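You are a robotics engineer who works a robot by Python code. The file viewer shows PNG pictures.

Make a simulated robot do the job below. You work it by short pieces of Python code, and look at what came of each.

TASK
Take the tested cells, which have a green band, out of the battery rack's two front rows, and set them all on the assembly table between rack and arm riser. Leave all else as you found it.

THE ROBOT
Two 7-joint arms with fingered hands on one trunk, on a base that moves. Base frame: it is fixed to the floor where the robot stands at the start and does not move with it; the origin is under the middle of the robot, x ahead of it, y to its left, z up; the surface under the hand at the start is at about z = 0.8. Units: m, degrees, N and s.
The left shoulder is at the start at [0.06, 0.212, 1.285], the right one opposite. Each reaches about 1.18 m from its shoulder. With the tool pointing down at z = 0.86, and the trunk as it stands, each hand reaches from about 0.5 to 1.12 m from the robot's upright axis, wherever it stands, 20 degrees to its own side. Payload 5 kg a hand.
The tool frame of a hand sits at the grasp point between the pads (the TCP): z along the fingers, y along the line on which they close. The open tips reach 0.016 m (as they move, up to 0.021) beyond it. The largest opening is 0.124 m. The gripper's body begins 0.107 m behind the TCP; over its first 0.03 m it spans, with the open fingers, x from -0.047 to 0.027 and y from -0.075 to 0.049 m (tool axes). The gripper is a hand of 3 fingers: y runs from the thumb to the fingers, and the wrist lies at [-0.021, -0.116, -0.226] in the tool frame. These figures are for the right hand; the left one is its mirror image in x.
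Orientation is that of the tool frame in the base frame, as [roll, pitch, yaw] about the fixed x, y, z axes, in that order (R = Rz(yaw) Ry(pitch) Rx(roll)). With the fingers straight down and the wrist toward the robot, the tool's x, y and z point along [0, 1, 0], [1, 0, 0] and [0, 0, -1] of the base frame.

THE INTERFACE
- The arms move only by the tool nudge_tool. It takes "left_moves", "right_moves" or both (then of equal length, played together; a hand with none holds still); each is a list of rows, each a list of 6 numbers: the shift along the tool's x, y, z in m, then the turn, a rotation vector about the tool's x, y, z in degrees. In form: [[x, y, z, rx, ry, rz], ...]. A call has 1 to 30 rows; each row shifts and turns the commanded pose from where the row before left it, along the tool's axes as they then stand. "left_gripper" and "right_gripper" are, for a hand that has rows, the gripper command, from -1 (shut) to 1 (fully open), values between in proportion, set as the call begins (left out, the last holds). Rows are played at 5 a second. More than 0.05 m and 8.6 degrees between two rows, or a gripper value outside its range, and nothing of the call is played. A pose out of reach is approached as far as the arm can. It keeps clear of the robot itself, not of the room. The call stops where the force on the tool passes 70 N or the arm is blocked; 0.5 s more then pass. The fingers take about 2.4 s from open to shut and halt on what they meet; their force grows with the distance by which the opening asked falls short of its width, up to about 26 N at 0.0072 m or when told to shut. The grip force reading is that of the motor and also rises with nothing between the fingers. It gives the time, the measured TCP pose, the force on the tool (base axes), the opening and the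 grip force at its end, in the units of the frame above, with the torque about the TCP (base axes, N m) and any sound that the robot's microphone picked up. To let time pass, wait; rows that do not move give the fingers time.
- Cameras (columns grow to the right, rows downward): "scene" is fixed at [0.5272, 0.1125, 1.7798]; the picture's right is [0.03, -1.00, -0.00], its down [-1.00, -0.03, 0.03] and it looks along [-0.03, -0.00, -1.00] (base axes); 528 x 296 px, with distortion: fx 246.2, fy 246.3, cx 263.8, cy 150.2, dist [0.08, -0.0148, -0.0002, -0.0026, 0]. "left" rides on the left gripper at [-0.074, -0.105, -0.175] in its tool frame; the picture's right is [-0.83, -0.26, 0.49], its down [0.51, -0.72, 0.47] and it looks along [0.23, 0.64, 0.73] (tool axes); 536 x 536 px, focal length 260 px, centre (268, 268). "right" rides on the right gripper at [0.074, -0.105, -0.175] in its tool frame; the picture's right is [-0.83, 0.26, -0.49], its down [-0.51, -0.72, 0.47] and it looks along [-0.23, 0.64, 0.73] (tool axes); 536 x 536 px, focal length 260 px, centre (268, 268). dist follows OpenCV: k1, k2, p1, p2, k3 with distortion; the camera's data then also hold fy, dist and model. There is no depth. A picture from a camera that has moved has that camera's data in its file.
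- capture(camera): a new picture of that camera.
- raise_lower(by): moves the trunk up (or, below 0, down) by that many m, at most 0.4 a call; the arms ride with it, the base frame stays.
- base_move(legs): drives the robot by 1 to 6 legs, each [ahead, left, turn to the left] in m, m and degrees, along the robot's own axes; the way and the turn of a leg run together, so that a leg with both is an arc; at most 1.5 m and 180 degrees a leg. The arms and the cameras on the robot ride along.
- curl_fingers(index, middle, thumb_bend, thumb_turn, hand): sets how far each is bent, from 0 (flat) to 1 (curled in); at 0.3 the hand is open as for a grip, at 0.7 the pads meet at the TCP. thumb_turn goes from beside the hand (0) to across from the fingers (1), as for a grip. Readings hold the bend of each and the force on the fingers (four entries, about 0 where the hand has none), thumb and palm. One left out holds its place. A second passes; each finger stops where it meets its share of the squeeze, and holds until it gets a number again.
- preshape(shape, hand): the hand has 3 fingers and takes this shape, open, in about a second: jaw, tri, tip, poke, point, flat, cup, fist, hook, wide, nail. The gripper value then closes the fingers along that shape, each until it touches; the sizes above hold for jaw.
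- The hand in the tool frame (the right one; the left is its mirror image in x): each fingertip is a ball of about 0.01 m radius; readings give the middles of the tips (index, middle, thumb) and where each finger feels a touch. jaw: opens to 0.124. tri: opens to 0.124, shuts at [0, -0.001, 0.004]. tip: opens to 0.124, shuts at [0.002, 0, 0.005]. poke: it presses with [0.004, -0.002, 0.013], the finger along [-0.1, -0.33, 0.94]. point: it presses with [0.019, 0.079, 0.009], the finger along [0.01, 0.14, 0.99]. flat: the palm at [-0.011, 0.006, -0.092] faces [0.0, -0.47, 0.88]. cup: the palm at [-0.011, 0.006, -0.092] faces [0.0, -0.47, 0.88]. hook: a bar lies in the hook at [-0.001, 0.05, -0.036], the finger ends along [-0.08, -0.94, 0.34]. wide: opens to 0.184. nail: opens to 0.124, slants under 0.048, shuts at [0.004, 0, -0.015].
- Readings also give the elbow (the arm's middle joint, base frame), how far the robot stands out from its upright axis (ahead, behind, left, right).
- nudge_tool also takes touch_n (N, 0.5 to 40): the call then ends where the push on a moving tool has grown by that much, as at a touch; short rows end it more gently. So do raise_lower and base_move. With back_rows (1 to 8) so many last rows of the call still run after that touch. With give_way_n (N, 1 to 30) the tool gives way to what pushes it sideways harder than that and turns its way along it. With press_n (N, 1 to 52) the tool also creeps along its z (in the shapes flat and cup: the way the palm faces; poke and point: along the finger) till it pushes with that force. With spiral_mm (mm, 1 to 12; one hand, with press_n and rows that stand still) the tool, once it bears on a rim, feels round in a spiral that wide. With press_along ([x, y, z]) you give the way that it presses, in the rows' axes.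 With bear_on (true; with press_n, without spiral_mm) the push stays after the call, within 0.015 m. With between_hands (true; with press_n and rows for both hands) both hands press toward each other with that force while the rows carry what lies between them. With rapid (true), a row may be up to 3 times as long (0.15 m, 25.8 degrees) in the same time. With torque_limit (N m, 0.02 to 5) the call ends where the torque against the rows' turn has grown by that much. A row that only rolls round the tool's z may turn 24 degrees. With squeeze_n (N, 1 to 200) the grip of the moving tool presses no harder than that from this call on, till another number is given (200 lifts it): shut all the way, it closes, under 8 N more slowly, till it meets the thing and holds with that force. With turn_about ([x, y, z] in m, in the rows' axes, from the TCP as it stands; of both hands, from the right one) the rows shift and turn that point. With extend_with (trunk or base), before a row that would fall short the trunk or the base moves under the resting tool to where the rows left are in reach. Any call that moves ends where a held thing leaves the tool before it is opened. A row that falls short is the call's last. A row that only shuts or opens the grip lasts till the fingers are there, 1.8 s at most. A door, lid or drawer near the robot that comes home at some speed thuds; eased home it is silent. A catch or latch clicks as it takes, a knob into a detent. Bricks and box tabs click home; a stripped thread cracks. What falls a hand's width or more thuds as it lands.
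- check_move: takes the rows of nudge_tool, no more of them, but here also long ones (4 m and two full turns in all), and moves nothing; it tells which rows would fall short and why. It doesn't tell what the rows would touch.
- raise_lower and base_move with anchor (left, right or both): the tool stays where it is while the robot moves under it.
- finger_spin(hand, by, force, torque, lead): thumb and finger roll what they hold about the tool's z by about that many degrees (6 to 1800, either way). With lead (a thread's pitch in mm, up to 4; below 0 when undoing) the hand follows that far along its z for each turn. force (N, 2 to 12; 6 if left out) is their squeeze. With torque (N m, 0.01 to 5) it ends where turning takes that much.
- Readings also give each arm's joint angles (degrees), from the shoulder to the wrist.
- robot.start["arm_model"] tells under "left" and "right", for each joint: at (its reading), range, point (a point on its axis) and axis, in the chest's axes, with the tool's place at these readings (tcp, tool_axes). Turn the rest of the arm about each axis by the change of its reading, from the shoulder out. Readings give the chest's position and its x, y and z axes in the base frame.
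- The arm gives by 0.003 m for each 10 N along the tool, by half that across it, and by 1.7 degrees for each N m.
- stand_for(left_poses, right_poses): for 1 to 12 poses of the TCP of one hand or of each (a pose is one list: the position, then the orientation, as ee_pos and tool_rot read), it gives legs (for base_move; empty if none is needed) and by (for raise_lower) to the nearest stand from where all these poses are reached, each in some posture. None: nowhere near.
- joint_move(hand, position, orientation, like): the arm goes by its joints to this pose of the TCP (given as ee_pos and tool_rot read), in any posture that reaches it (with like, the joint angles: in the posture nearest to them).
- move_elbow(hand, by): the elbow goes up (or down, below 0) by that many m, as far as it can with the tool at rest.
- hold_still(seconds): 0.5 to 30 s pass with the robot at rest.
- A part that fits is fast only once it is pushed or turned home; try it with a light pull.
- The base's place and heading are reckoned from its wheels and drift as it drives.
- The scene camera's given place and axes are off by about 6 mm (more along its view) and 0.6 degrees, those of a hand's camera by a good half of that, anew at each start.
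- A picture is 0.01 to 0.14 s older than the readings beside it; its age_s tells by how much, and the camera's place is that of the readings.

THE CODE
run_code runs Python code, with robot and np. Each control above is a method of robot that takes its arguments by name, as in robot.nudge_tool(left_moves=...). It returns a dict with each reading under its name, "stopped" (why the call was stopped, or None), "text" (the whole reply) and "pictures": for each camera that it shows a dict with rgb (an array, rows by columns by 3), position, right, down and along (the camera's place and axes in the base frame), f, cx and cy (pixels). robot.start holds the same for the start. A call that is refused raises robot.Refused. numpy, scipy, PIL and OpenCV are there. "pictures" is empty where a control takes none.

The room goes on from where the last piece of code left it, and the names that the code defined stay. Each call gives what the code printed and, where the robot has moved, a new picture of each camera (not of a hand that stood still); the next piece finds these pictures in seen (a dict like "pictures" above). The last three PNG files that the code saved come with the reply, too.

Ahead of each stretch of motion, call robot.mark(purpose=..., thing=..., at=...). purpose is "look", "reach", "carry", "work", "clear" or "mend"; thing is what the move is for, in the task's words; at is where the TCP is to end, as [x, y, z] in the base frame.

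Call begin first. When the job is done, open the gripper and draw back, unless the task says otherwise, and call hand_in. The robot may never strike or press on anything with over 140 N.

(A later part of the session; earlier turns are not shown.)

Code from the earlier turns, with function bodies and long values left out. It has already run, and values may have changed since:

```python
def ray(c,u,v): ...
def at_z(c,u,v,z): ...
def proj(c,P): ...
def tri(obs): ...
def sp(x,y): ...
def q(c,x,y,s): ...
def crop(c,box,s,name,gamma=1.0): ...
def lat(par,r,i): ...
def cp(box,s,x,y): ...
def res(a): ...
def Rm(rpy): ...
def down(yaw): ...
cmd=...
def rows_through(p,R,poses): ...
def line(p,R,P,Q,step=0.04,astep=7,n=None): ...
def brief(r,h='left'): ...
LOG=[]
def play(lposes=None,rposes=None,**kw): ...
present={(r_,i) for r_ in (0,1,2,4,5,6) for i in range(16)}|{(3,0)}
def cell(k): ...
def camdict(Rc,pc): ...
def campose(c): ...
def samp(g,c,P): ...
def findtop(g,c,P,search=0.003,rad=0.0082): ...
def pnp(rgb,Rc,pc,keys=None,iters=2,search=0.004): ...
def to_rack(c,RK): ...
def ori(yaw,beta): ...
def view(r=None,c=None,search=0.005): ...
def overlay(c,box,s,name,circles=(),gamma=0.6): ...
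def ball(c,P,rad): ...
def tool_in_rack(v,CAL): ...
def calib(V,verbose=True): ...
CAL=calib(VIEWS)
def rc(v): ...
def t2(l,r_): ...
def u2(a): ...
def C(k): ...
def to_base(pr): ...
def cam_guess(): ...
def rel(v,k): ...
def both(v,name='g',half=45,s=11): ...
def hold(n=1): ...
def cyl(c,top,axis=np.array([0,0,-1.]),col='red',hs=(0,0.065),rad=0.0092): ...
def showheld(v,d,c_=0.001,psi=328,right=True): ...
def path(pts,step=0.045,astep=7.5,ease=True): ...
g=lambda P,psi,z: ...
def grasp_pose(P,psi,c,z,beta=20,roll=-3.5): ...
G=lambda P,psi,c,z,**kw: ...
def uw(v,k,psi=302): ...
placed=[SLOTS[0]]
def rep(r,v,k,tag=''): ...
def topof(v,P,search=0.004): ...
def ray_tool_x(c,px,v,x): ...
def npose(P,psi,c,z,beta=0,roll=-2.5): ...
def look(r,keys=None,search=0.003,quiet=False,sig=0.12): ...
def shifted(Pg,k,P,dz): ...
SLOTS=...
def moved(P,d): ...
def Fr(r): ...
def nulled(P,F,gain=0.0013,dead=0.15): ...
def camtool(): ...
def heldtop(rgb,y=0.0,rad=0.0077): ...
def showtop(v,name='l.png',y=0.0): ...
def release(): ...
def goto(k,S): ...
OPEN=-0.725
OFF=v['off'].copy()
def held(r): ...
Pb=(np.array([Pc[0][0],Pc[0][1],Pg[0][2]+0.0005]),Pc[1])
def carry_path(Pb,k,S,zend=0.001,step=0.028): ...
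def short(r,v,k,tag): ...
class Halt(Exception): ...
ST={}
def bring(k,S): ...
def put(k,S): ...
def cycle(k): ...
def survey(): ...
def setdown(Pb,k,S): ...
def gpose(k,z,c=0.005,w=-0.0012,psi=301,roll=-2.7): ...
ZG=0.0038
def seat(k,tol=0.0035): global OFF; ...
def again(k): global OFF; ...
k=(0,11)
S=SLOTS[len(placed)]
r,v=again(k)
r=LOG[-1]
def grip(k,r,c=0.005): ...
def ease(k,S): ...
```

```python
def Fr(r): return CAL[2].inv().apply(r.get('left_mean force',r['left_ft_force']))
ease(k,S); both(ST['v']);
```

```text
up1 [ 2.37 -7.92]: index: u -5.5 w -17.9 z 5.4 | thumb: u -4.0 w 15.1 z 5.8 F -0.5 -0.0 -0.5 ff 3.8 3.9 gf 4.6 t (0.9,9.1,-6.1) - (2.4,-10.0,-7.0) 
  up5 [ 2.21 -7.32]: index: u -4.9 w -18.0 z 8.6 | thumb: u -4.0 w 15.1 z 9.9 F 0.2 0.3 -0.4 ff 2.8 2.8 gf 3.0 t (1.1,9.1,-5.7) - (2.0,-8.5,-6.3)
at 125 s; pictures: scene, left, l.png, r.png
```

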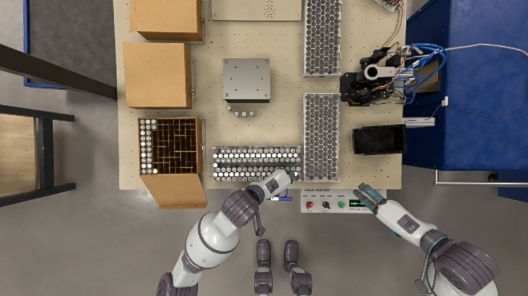

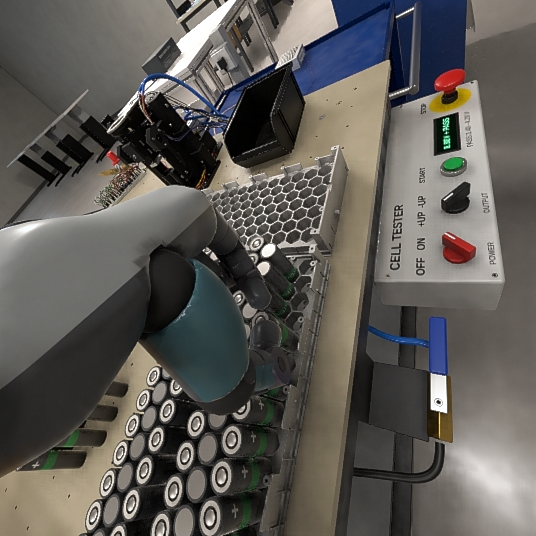

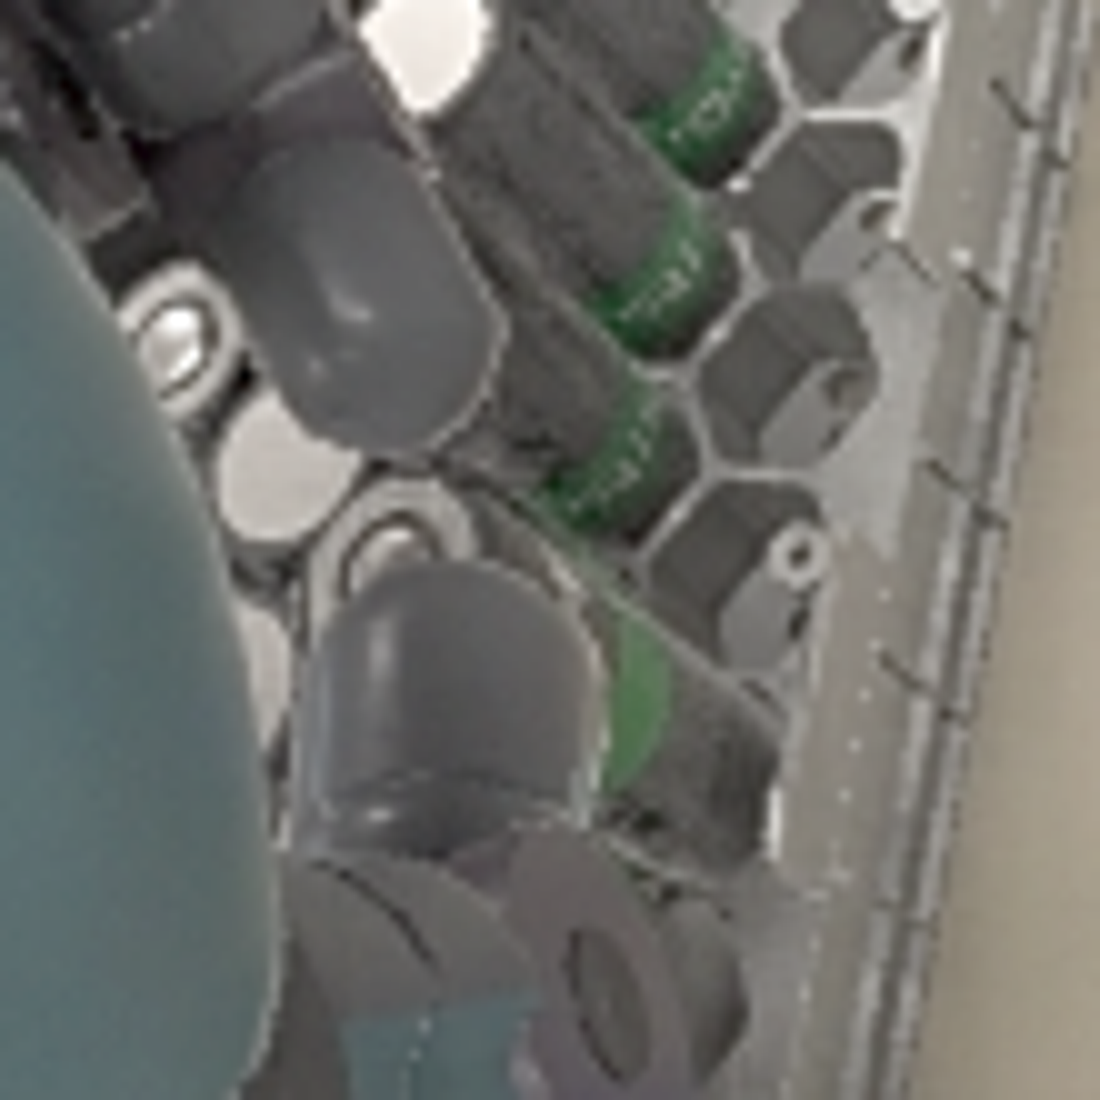

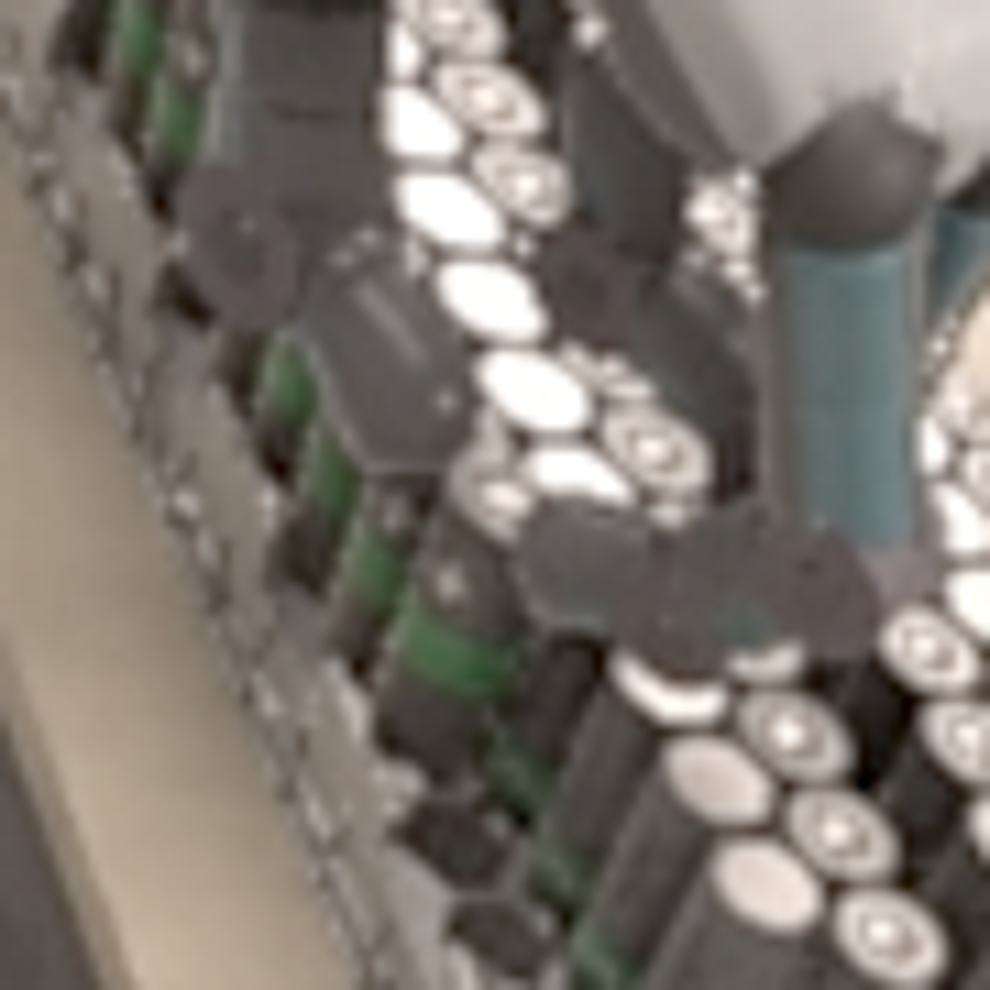

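```python
def seat(k,tol=0.0035):
    global OFF
    v=look(LOG[-1],quiet=True); print(' cell',k,'n',len(v['ob']),'off',(v['off']*1e3).round(1))
    if len(v['ob'])<7 or np.linalg.norm(v['off']-OFF)>tol: raise Halt('view')
    OFF=v['off'].copy()
    r=play([gpose(k,0.008,c=0.0064,w=-0.0003),gpose(k,ZG+0.001,c=0.0062,w=-0.0003),gpose(k,ZG+0.0006,c=0.0052,w=-0.0004)]+[gpose(k,ZG,w=-0.0005)]*3); v=look(r,quiet=True); short(r,v,k,'down'); ST['v']=v
    t=(r.get('left_touch') or [None]*3)
    if Fr(r)[2]>1.5 and t[0] and t[0][1]<0.022: raise Halt('nail on neighbour')
    if max(r['left_finger forces'])>4.5: raise Halt('pressing')
    return r,v
def Fl(r):
    F=Fr(r).copy(); fw=F@u2(121); ff=r['left_finger forces']
    if F[2]<0.3: F+=u2(121)*0.4*((ff[4]-ff[0])-fw)
    return F
def ease(k,S):
    Pg=ST['Pg']
    robot.mark(purpose="carry",thing="tested cell",at=shifted(Pg,k,S,-0.004)[0].round(4).tolist())
    Pc=moved(Pg,-0.0004*u2(31)+[0,0,0.0006+0.00025*max(0,min(4,Fr(LOG[-1])[2]))])
    r=play([Pc]*4); v=look(r,quiet=True); h0=heldtop(v['c']['rgb'])[0]; short(r,v,k,f'up1 {h0}'); ST['v']=v; ST['Pc']=Pc
    if h0[1]>-7.2: raise Halt('shallow')
    for it in range(4):
        if np.linalg.norm(Fl(r)[:2])<0.5: break
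        Pc=nulled(Pc,Fl(r),gain=0.0009); r=play([Pc]*4); short(r,None,k,'null'); ST['Pc']=Pc
    else: raise Halt('side load')
    Pc=moved(nulled(Pc,Fl(r),gain=0.0008),[0,0,0.0042])
    r=play([moved(Pc,[0,0,-0.0039]),moved(Pc,[0,0,-0.0025])]+[Pc]*3); v=look(r,quiet=True); h1=heldtop(v['c']['rgb'])[0]; short(r,v,k,f'up5 {h1}')
    ST['Pc']=Pc; ST['v']=v
    if not held(r) or r['stopped']: raise Halt('lost')
    if h1[1]-h0[1]>1.0 or h1[1]>-6.9 or np.linalg.norm(Fl(r)[:2])>0.55 or Fr(r)[2]<-1.2: raise Halt('slip or load')
    Pc=nulled(Pc,Fl(r),gain=0.0006,dead=0.25)
    ST['Pb']=(np.array([Pc[0][0],Pc[0][1],Pg[0][2]+0.0003]),Pc[1])
bring(k,S); put(k,S)
cycle((0,10)); survey()
```

```text
over [ 2.38 -7.73]:  F 0.3 0.1 -0.9 ff 3.0 2.8 gf 3.1 t (0.3,9.0,-5.5) - (1.6,-9.1,-5.9) 
  setdown dz mm -5.6 z 0.853 stopped in row 8  [-0.1, 0.8, -0.2] [3.1, 0.1, 0.0, 0.0, 3.2, 0.0]
 cell (0, 10) n 28 off [ 2.5  3.2 -3.8]
  down: index: u -5.5 w -19.7 z 3.7 | thumb: u -3.8 w 17.9 z 5.2 F -1.1 0.2 3.7 ff 2.5 0.4 gf 0.1 t (-3.2,26.8,-6.5) - (5.9,-17.4,-9.9) 
  shut:  F -1.4 -0.8 3.1 ff 5.0 5.0 gf 4.8 t (0.1,13.2,-7.4) - (3.2,-11.0,-7.5) 
  up1 [ 1.86 -8.01]: index: u -5.5 w -17.4 z 4.1 | thumb: u -4.0 w 16.0 z 4.8 F -0.8 -0.2 0.5 ff 2.6 3.4 gf 2.6 t (0.5,8.6,-7.6) - (3.3,-10.9,-6.5) 
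  null:  F -0.2 0.1 -0.3 ff 2.4 2.6 gf 3.3 t (0.7,7.5,-7.1) - (1.8,-10.7,-5.8) 
  up5 [ 1.84 -7.89]: index: u -6.2 w -18.1 z 8.1 | thumb: u -4.7 w 15.3 z 8.9 F -0.0 0.3 -0.5 ff 2.5 2.6 gf 3.2 t (1.5,7.0,-6.3) - (1.7,-10.5,-6.3) 
  over [ 2.42 -7.01]:  F 0.6 -0.0 0.4 ff 3.0 2.9 gf 2.9 t (0.7,8.7,-6.3) - (1.2,-9.0,-5.5) 
  setdown dz mm -6.4 z 0.8525 NO TOUCH [-0.2, 0.0, 0.0] [0.0, 0.1, 0.1, 0.0, 0.1, 0.0]
Traceback (most recent call last):
  File "code63", line 34, in <module>
    cycle((0,10)); survey()
    ~~~~~^^^^^^^^
  File "code59", line 58, in cycle
    goto(k,placed[-1]); r,v=seat(k); grip(k,r); ease(k,S); bring(k,S); put(k,S)
                                                                       ~~~^^^^^
  File "code59", line 54, in put
    if not r['stopped']: raise Halt('no touch')
                         ^^^^^^^^^^^^^^^^^^^^^^
Halt: no touch
at 147 s; pictures: scene, left
```

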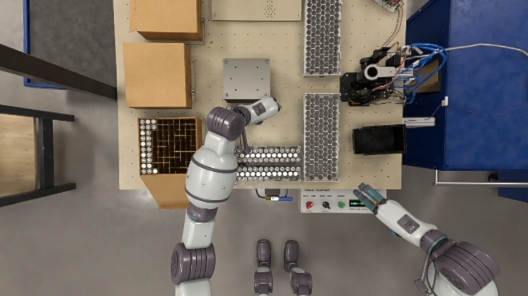

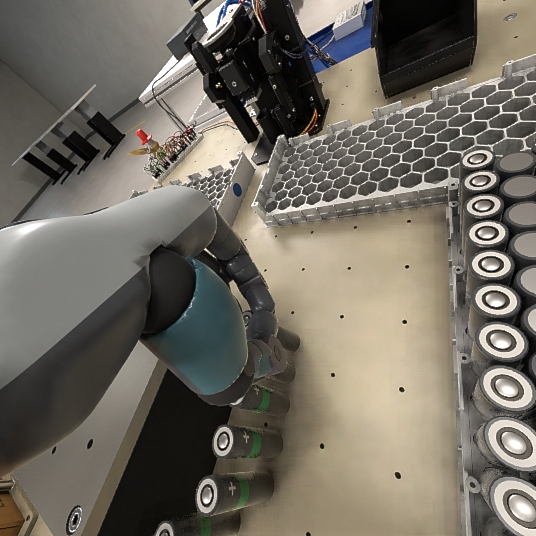

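```python
r=LOG[-1]; print(r['text'])
v=look(r,search=0.004); print(v['tips']-SLOTS[len(placed)]); both(v)
crop(ST['over'],(215,265,335,395),9,'s.png',0.6)
```

```text
time: 147.0
left_ee_pos: [0.6364, 0.1096, 0.8525]
left_tool_rot: [177.3, -0.1, 35.2]
left_ft_force: [-0.2, 0.0, 0.0]
left_ft_torque: [0.03, 0.01, 0.0]
left_width: 0.0
left_grasp_force: 5.0
left_shape: nail
left_bend: [0.75, 0.93, 0.55, 1.0]
left_finger forces: [0.0, 0.1, 0.1, 0.0, 0.1, 0.0]
left_fingertips: [[-0.0067, 0.0079, -0.0137], [0.0128, -0.0042, -0.0573], [-0.0034, -0.0089, -0.0154]]
left_joint angles: [72.7, 15.8, -28.4, 60.9, 56.9, -71.1, -40.4]
left_elbow: [0.1528, 0.3244, 1.0058]
right_ee_pos: [0.3303, -0.2415, 0.9905]
right_tool_rot: [180.0, 0.1, 134.9]
right_ft_force: [-0.4, 0.1, -0.3]
right_ft_torque: [-0.05, 0.02, 0.0]
right_width: 0.1235
right_grasp_force: 0.1
right_shape: jaw
right_bend: [0.3, 0.3, 0.3, 0.97]
right_finger forces: [0.1, 0.0, 0.0, 0.0, 0.0, 0.0]
right_fingertips: [[0.0091, 0.0711, 0.0035], [-0.0162, 0.0722, 0.005], [-0.0001, -0.0719, 0.0023]]
right_joint angles: [44.8, 38.0, -6.7, 122.6, 60.8, -94.0, -9.5]
right_elbow: [-0.0488, -0.4996, 0.9435]
left joints allow a turn about the tool's z of: [40.0, -160.0]
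trunk travel left (down, up): [-0.475, 0.089]
robot x, y, heading: [-0.2853, 0.0047, -0.2]
stands out: [0.97, 0.26, 0.413, 0.596]
chest position: [-0.2397, 0.0014, 1.2916]
chest axes: [[0.9207, -0.0005, -0.3903], [0.0006, 1.0, 0.0], [0.3903, -0.0002, 0.9207]]
 view n 10 err 0.14 cmd-true mm [ 1.5  4.2 -3.6] rot [-0.01  0.   -0.  ]
[[-0.00135974 -0.01389509 -0.00449578]
 [ 0.00710213  0.00866794  0.0384801 ]
 [-0.00791307  0.0019875  -0.00359193]]
at 147 s; pictures: l.png, r.png, s.png
```

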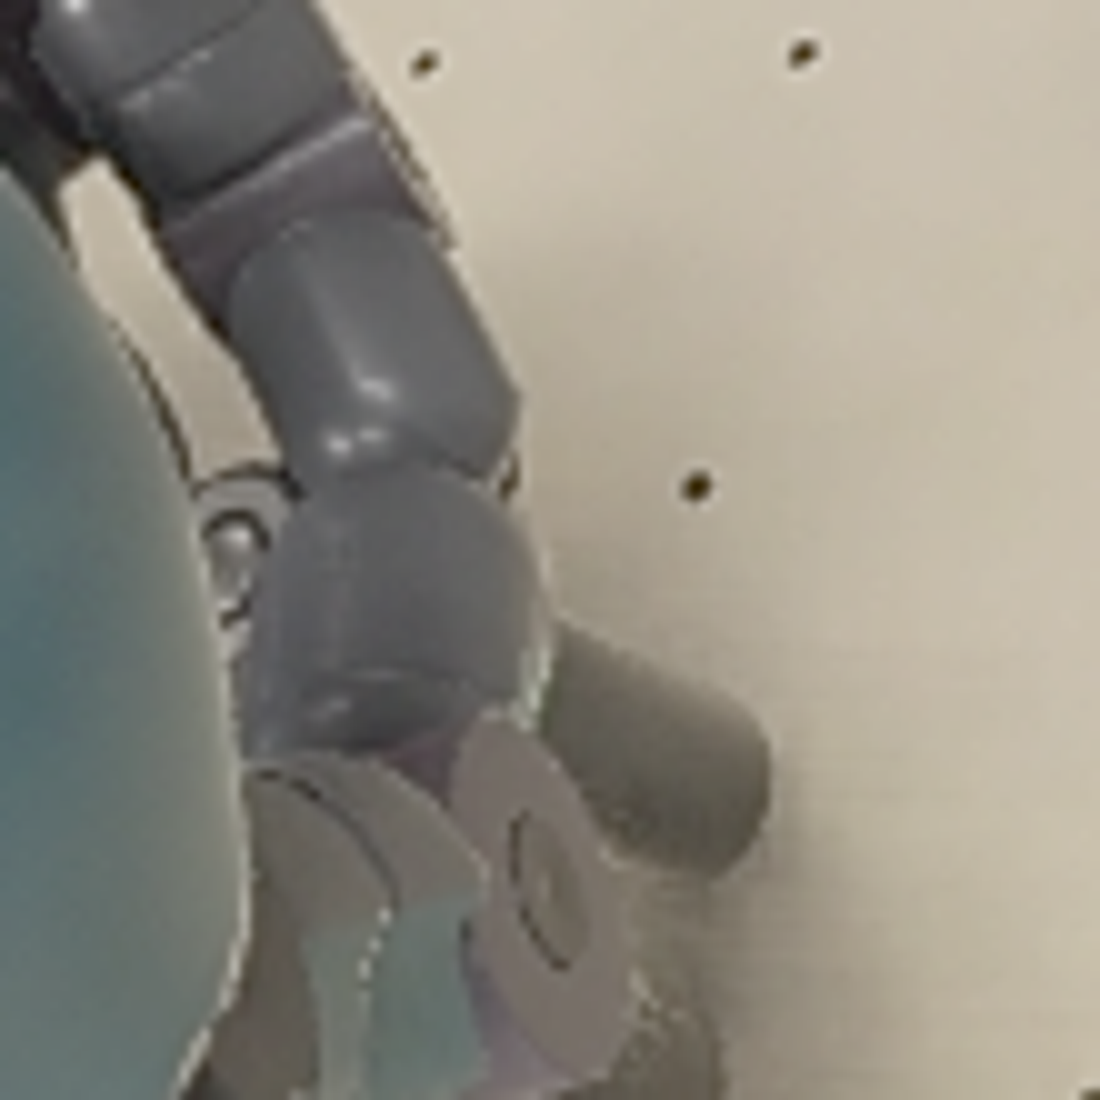

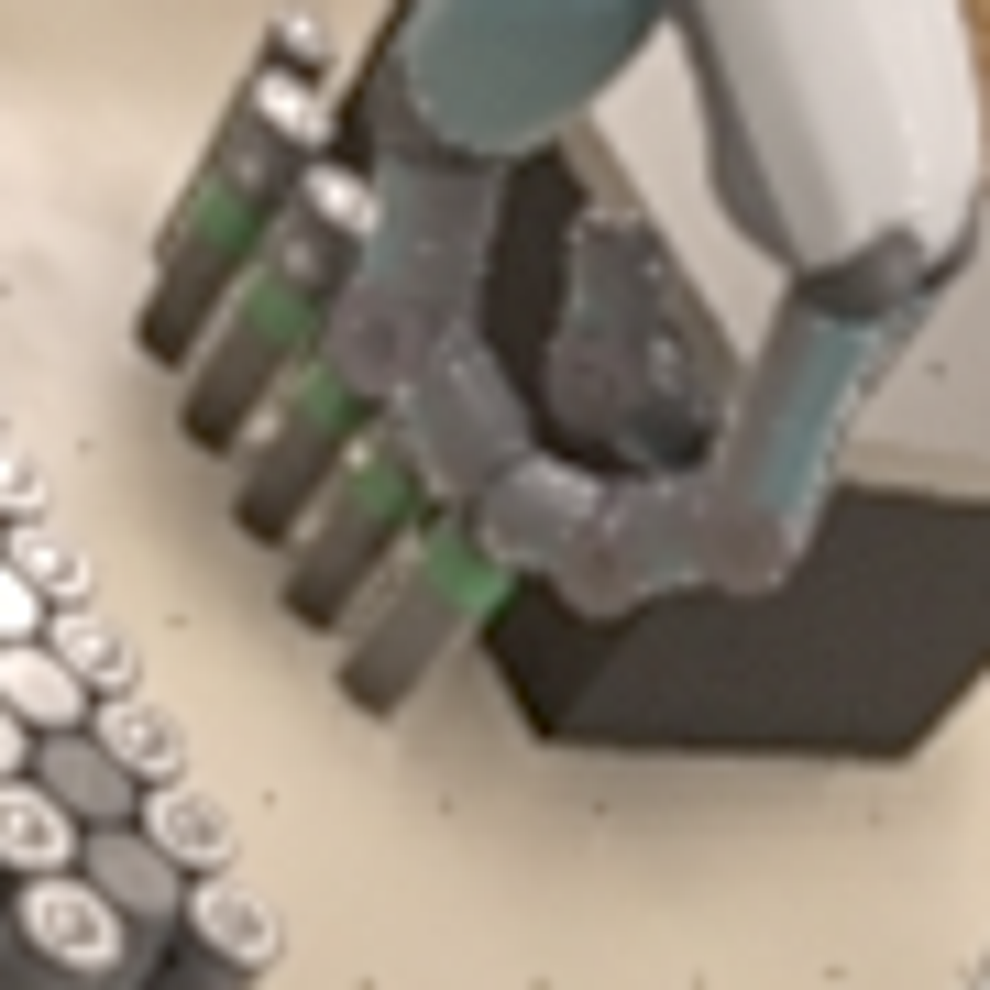

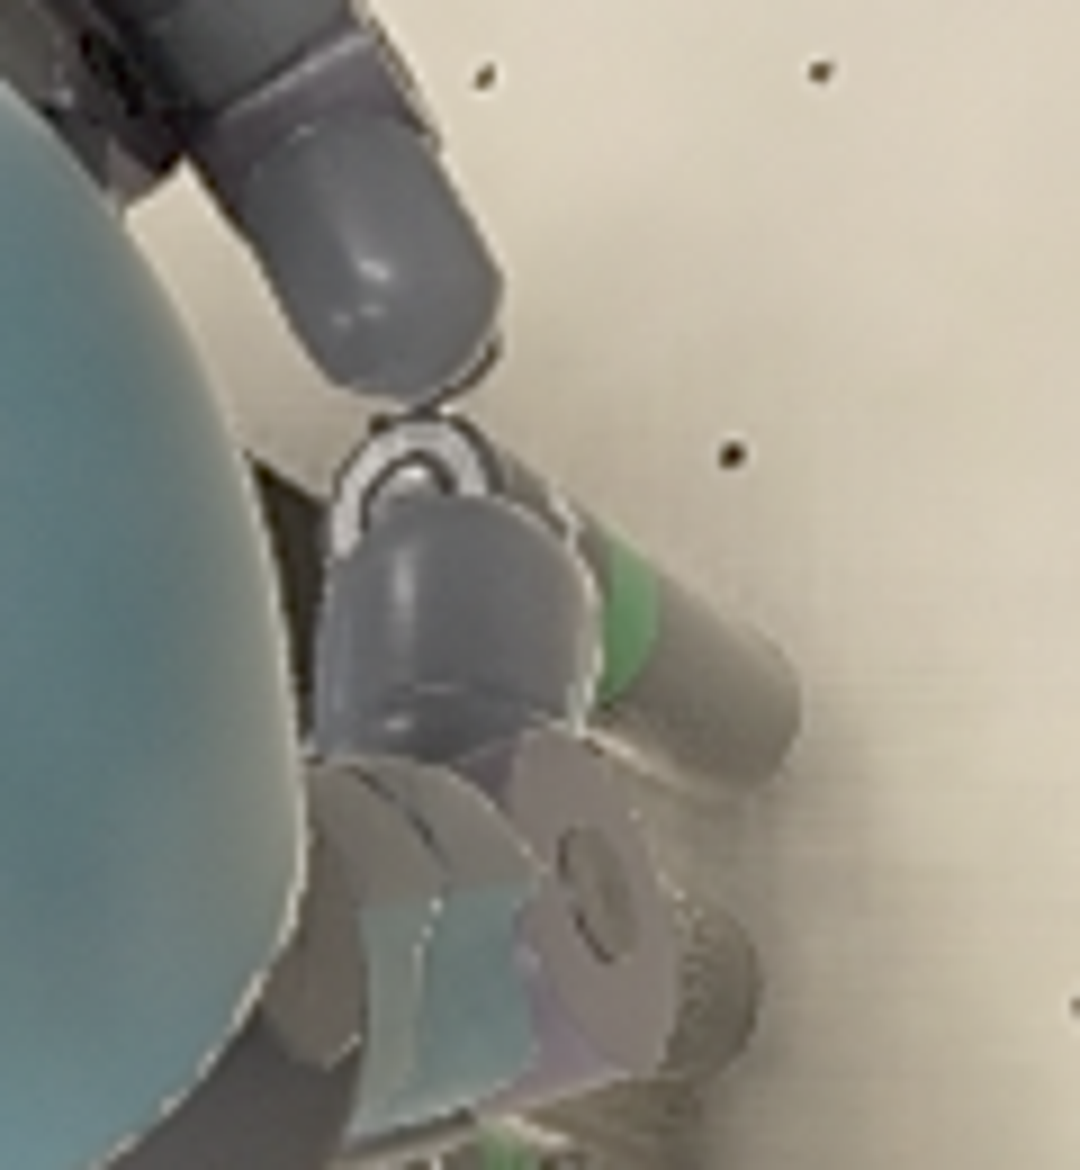

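```python
here=tuple(cmd['left'])
robot.mark(purpose="mend",thing="tested cell",at=moved(here,-0.014*u2(31)+[0,0,0.02])[0].round(4).tolist())
ps=[moved(here,-a*u2(31)+[0,0,b]) for a,b in ((0.001,0),(0.0025,0),(0.004,0),(0.0055,0),(0.007,0),(0.0085,0.0003),(0.010,0.0006),(0.012,0.0015),(0.0145,0.004),(0.016,0.011),(0.017,0.022))]
r=play(ps); brief(r)
v=look(r,search=0.004); both(v)
```

```text
t 148.9 stop stopped in row 8 (left hand): the held thing left the tool; the commanded pose is now the measured one pos [0.6281, 0.1058, 0.8521] [177.3, -0.1, 35.2] F [0.0, 0.2, -0.6] w 0.0 gf 5.0 ff [0.0, 0.0, 0.1, 0.0, 0.0, 0.0] tips [[-0.007, 0.0074, -0.0151], [0.0125, -0.002, -0.0687], [-0.0031, -0.0099, -0.0171]]
 view n 12 err 0.14 cmd-true mm [-0.9  1.8 -1. ] rot [ 0.01 -0.01 -0.02]
at 149 s; pictures: scene, left, l.png, r.png
```

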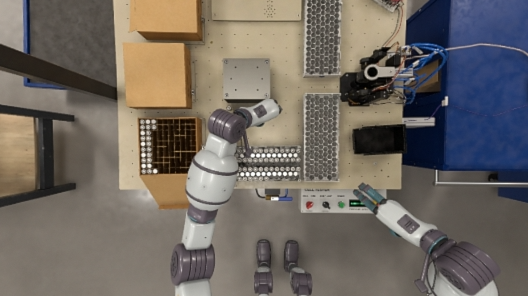

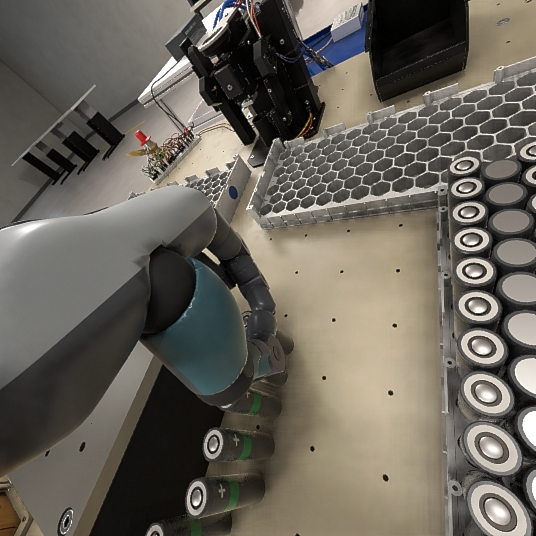

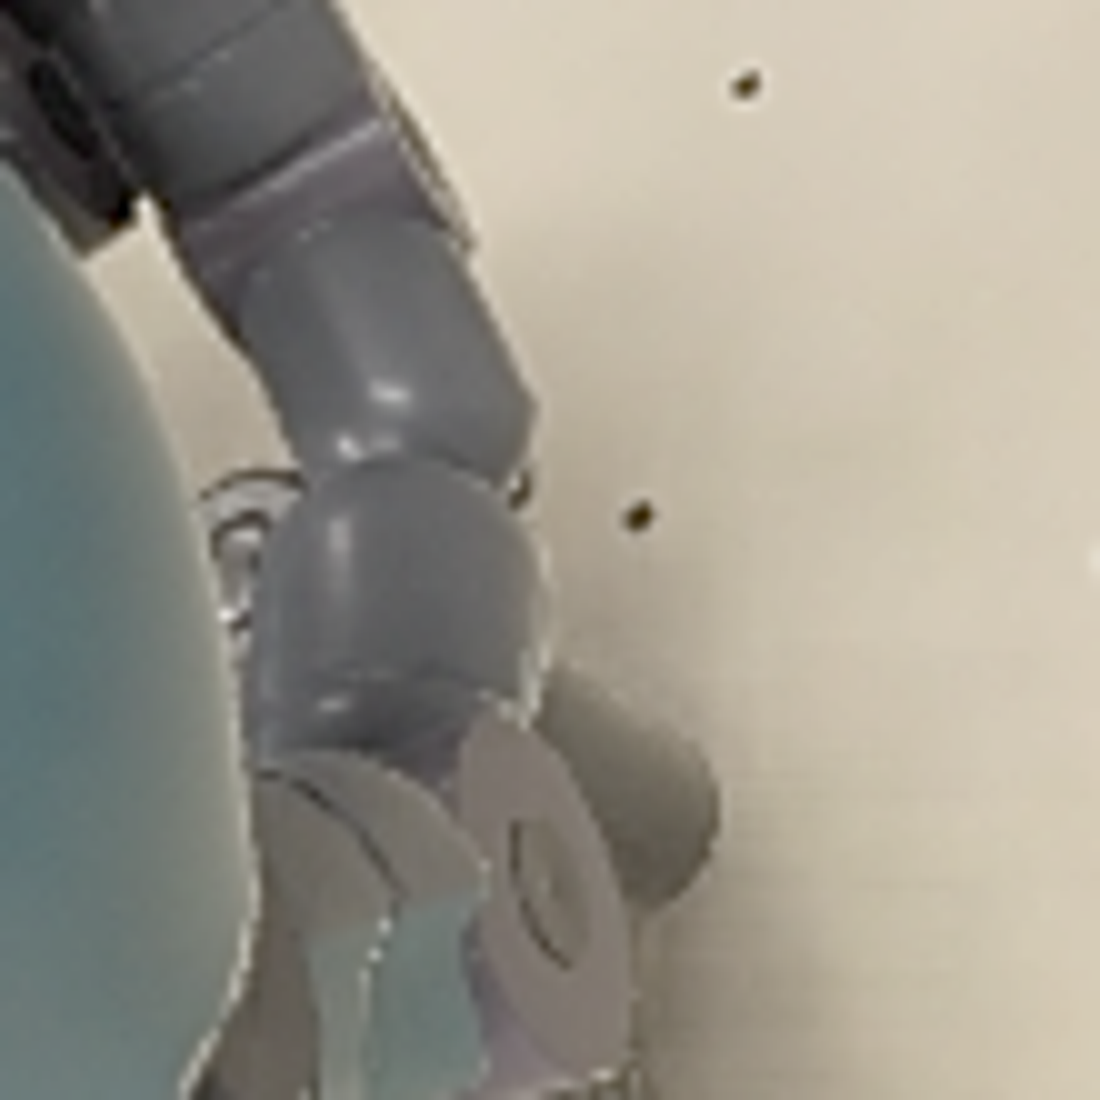

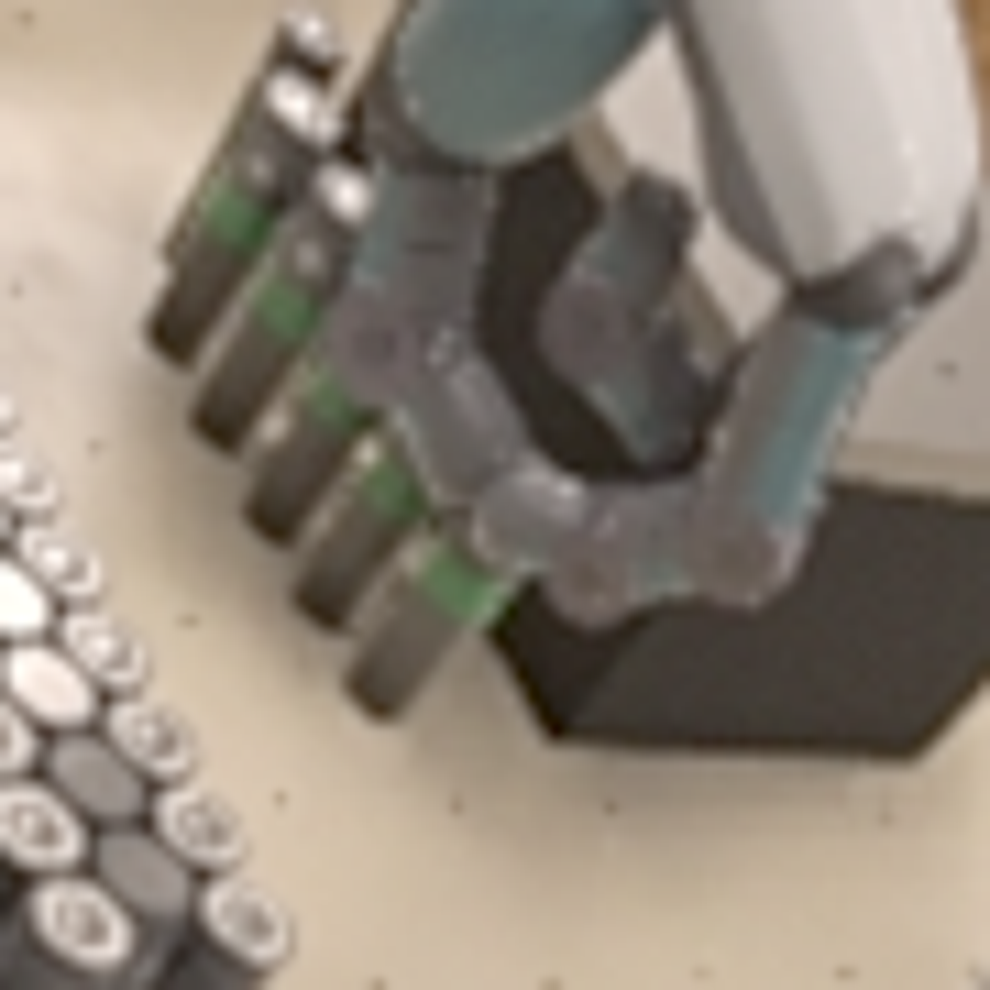

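```python
placed.append(SLOTS[len(placed)])
OFF=np.array([-0.0007,0.0008,-0.001]); here=tuple(cmd['left'])
robot.mark(purpose="clear",thing="tested cell",at=moved(here,-0.008*u2(31)+[0,0,0.02])[0].round(4).tolist())
r=play([moved(here,-a*u2(31)+[0,0,b]) for a,b in ((0.002,0),(0.005,0.002),(0.007,0.010),(0.008,0.021))]); brief(r)
def goto(k,S,up=True,**kw):
    here=tuple(cmd['left'])
    robot.mark(purpose="reach",thing="tested cell",at=gpose(k,ZG)[0].round(4).tolist())
    dirn=(C(k)-S)/np.linalg.norm(C(k)-S)
    pts=[moved(here,[-0.001,-0.0005,0.012]),moved(here,0.025*dirn+[0,0,0.026])] if up else [moved(here,0.025*dirn+[0,0,0.01])]
    return play(path(pts+[moved(gpose(k,0.026),-0.025*dirn),gpose(k,0.0135,c=0.006)],step=0.04),**kw)
def carry_path(Pb,k,S,zend,step=0.028):
    ck=C(k); dirn=(S-ck)/np.linalg.norm(S-ck); z0=cmd['left'][0][2]-Pb[0][2]
    lead=[shifted(Pb,k,ck,z) for z in (0.0075,0.0115,0.017) if z>z0+0.0015]
    save=cmd['left']
    if lead: cmd['left']=list(lead[-1])
    pts=[shifted(Pb,k,ck-0.0012*u2(30),0.045),shifted(Pb,k,ck,0.075),shifted(Pb,k,ck+0.02*dirn,0.086),shifted(Pb,k,S-0.022*dirn-0.005*u2(30),0.086),shifted(Pb,k,S-0.005*u2(30),0.072),shifted(Pb,k,S-0.002*u2(30),0.03),shifted(Pb,k,S,zend+0.006)]
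    ps=lead+path(pts,step=step)+[shifted(Pb,k,S,zend+0.002)]+[shifted(Pb,k,S,zend)]*3; cmd['left']=save
    return ps
def bring(k,S):
    Pb=ST['Pb']; present.discard(k); v=ST['v']
    h=heldtop(v['c']['rgb'])[0][1]/1000
    # height of the cell's top now (rack frame), from the view at the first lift
    top=(v['pt']+v['Rt'].apply([0.002,0,h]))[2]
    zend=(v['tp'][0][2]-Pb[0][2])-top+ZPL; ST['zend']=zend
    r=play(carry_path(Pb,k,S,zend)); c=robot.capture(camera='left')['pictures']['left']; ST['over']=c
    short(r,None,k,f"top lifted {top*1e3:.1f} zend {zend*1e3:.1f} over {heldtop(c['rgb'])[0]} z {r['left_ee_pos'][2]}")
    if r['stopped'] or not held(r): raise Halt('lost in carry')
def put(k,S):
    r=release(); placed.append(S)
ZPL=-0.002
k=(0,9); S=SLOTS[len(placed)]
goto(k,placed[-1],up=False,left_gripper=OPEN); r,v=seat(k); grip(k,r); ease(k,S); bring(k,S)
v=look(LOG[-1],search=0.004); both(v);
```

```text
t 150.2 stop None pos [0.622, 0.1023, 0.8709] [177.3, -0.2, 35.2] F [0.3, -0.9, -0.3] w 0.0 gf 4.5 ff [0.0, 0.0, 0.0, 0.0, 0.0, 0.1] tips [[-0.007, 0.0074, -0.0151], [0.0125, -0.002, -0.0687], [-0.0031, -0.0099, -0.0171]]
 cell (0, 9) n 31 off [ 0.8  0.8 -1.1]
  down: index: u -4.1 w -19.6 z 4.6 | thumb: u -4.1 w 18.8 z 5.5 F -0.6 0.8 2.8 ff 3.0 0.1 gf 0.1 t (-2.7,26.2,-6.8) - - 
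  shut:  F -1.7 0.7 2.2 ff 4.9 4.4 gf 5.4 t (-0.9,13.4,-6.8) - (1.8,-11.8,-7.0) 
  up1 [ 1.85 -7.14]: index: u -4.3 w -17.4 z 4.7 | thumb: u -2.6 w 16.2 z 6.1 F -1.1 0.3 0.6 ff 3.4 3.6 gf 5.4 t (0.1,10.2,-6.6) - (2.1,-10.9,-7.2) 
Traceback (most recent call last):
  File "code66", line 33, in <module>
    goto(k,placed[-1],up=False,left_gripper=OPEN); r,v=seat(k); grip(k,r); ease(k,S); bring(k,S)
                                                                           ~~~~^^^^^
  File "code63", line 21, in ease
    if h0[1]>-7.2: raise Halt('shallow')
                   ^^^^^^^^^^^^^^^^^^^^^
Halt: shallow
at 156 s; pictures: scene, left
```

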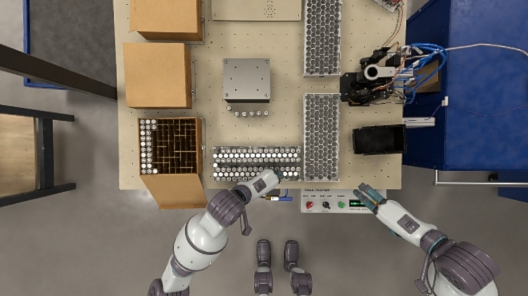

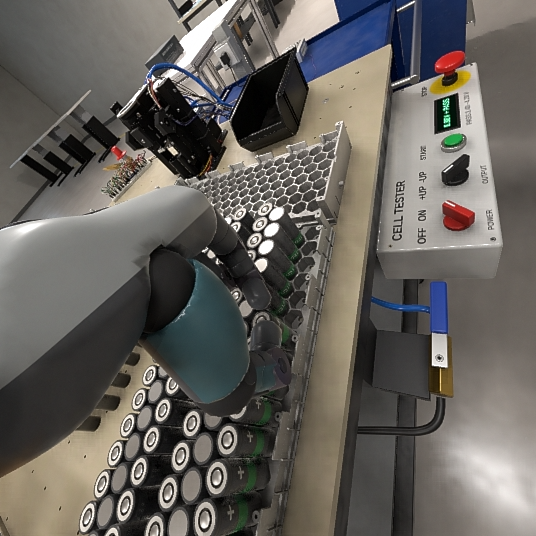

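```python
robot.mark(purpose="mend",thing="tested cell",at=gpose(k,ZG)[0].round(4).tolist())
r=play([gpose(k,ZG+0.0003,c=0.0058,w=-0.0008)]+[gpose(k,ZG-0.0006,c=0.0058,w=-0.0008)]*3,left_gripper=-0.735); v=look(r,quiet=True); short(r,v,k,'down')
def grip(k,r,c=0.0054,z=None):
    Pg=gpose(k,ZG-0.0005 if z is None else z,c=c); ST['Pg']=Pg
    r=play([Pg],left_gripper=-1,squeeze_n=5); short(r,None,k,'shut')
    if not held(r): raise Halt('no grip')
    return r
r=grip(k,r,c=0.0058,z=ZG-0.0006); v=look(r,quiet=True); print(uw(v,k),heldtop(v['c']['rgb'])); showtop(v)
```

```text
down: index: u -5.3 w -17.4 z 3.7 | thumb: u -3.1 w 18.8 z 4.8 F -0.3 0.7 2.9 ff 3.0 0.2 gf 0.0 t (-3.2,26.7,-8.3) - - 
  shut:  F -0.5 0.7 4.3 ff 9.5 6.4 gf 4.8 t (-0.5,14.8,-6.4) - (2.2,-10.9,-6.4) 
index: u -7.2 w -17.1 z 3.6 | thumb: u -4.7 w 16.2 z 3.8 (array([ 2.63, -6.95]), np.float64(8.5))
at 158 s; pictures: scene, l.png
```

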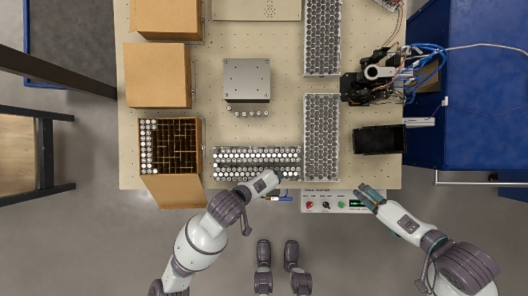

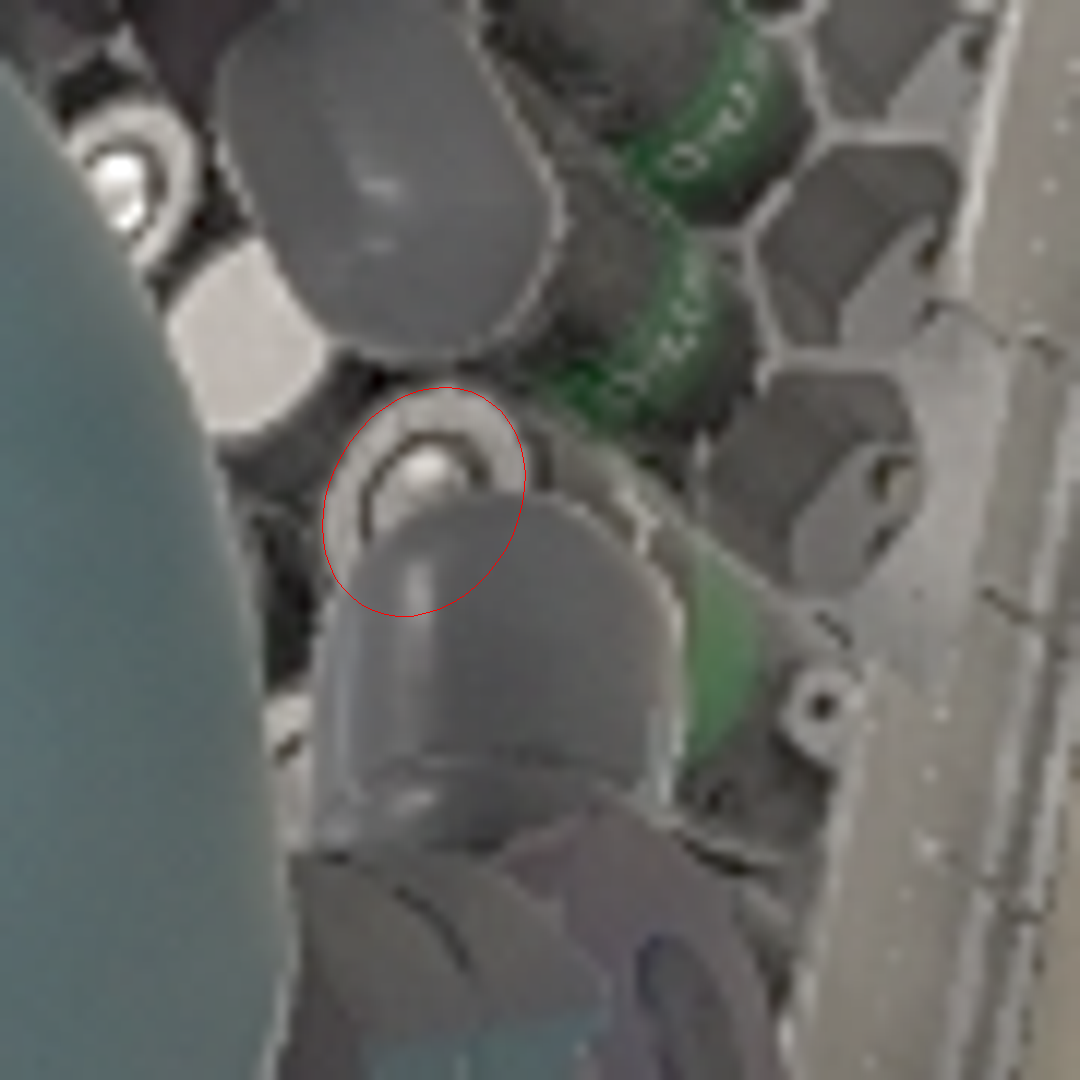

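```python
def ycal(v):
    """where the seated cell lies between the nails, from its top being at the rack's level"""
    (x,z),_=heldtop(v['c']['rgb'],0.0); Q=np.array([x/1000,0,z/1000]); o=CAL[1]; d=Q-o
    o_r=v['pt']+v['Rt'].apply(o); d_r=v['Rt'].apply(d); t=-o_r[2]/d_r[2]; P=o+t*d
    return P
print((ycal(v)*1e3).round(1))
def topz(v,y):
    (x,z),_=heldtop(v['c']['rgb'],y); return np.array([x,z]),(v['pt']+v['Rt'].apply([x/1000,y,z/1000]))[2]
def ease(k,S,v0=None):
    Pg=ST['Pg']; v0=v0 or look(LOG[-1],quiet=True); Q=ycal(v0); y=ST['y']=Q[1]; h0=Q[[0,2]]*1e3
    print('  seated top in tool',(Q*1e3).round(1),uw(v0,k))
    if h0[1]>-7.6: raise Halt('shallow')
    robot.mark(purpose="carry",thing="tested cell",at=shifted(Pg,k,S,-0.003)[0].round(4).tolist())
    Pc=moved(Pg,-0.0004*u2(31)+[0,0,0.0006+0.0003*max(0,min(5,Fr(LOG[-1])[2]))])
    r=play([Pc]*4); short(r,None,k,'up1'); ST['Pc']=Pc
    for it in range(4):
        if np.linalg.norm(Fl(r)[:2])<0.5 and Fr(r)[2]<0.9: break
        Pc=moved(nulled(Pc,Fl(r),gain=0.0009),[0,0,0.0003*max(0,Fr(r)[2]+0.3)]); r=play([Pc]*4); short(r,None,k,'null'); ST['Pc']=Pc
    else: raise Halt('side load')
    Pc=moved(nulled(Pc,Fl(r),gain=0.0008),[0,0,0.0042])
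    r=play([moved(Pc,[0,0,-0.0039]),moved(Pc,[0,0,-0.0025])]+[Pc]*3); v=look(r,quiet=True); h1,top=topz(v,y); short(r,v,k,f'up5 {h1} top {top*1e3:.1f}')
    ST.update(Pc=Pc,v=v,top=top,h1=h1)
    if not held(r) or r['stopped']: raise Halt('lost')
    if h1[1]-h0[1]>1.1 or np.linalg.norm(Fl(r)[:2])>0.55 or Fr(r)[2]<-1.2: raise Halt('slip or load')
    Pc=nulled(Pc,Fl(r),gain=0.0006,dead=0.25)
    ST['Pb']=(np.array([Pc[0][0],Pc[0][1],Pc[0][2]-top]),Pc[1])   # pose in which the held cell would be seated
def bring(k,S):
    Pb=ST['Pb']; present.discard(k)
    r=play(carry_path(Pb,k,S,ZPL)); c=robot.capture(camera='left')['pictures']['left']; ST['over']=c
    short(r,None,k,f"over {heldtop(c['rgb'],ST['y'])[0]} z {r['left_ee_pos'][2]}")
    if r['stopped'] or not held(r): raise Halt('lost in carry')
ZPL=-0.002
ease(k,S,v); bring(k,S)
v=look(LOG[-1],search=0.004); both(v);
```

```text
[  0.6  -2.8 -11.5]
  seated top in tool [  0.6  -2.8 -11.5] index: u -7.2 w -17.1 z 3.6 | thumb: u -4.7 w 16.2 z 3.8
  up1:  F -1.0 0.7 1.4 ff 4.5 4.3 gf 3.3 t (-0.7,12.9,-8.0) - (2.8,-12.8,-6.9) 
  null:  F 0.2 0.1 -0.0 ff 3.4 2.9 gf 2.7 t (0.5,8.8,-6.4) - (0.5,-11.7,-6.4) 
  up5 [  0.65 -10.94] top 4.6: index: u -6.2 w -16.9 z 8.2 | thumb: u -4.9 w 16.2 z 9.0 F -0.5 -0.2 -0.5 ff 2.7 2.9 gf 3.1 t (1.9,8.1,-6.2) - (1.4,-10.5,-6.0) 
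  over [  0.8 -10.8] z 0.8584:  F -0.2 -0.2 -0.7 ff 3.3 3.4 gf 2.9 t (1.9,8.4,-5.9) - (2.2,-9.8,-4.9) 
 view n 42 err 0.23 cmd-true mm [-0.6  2.  -0.7] rot [ 0.09  0.04 -0.04]
at 166 s; pictures: scene, left, l.png, r.png
```

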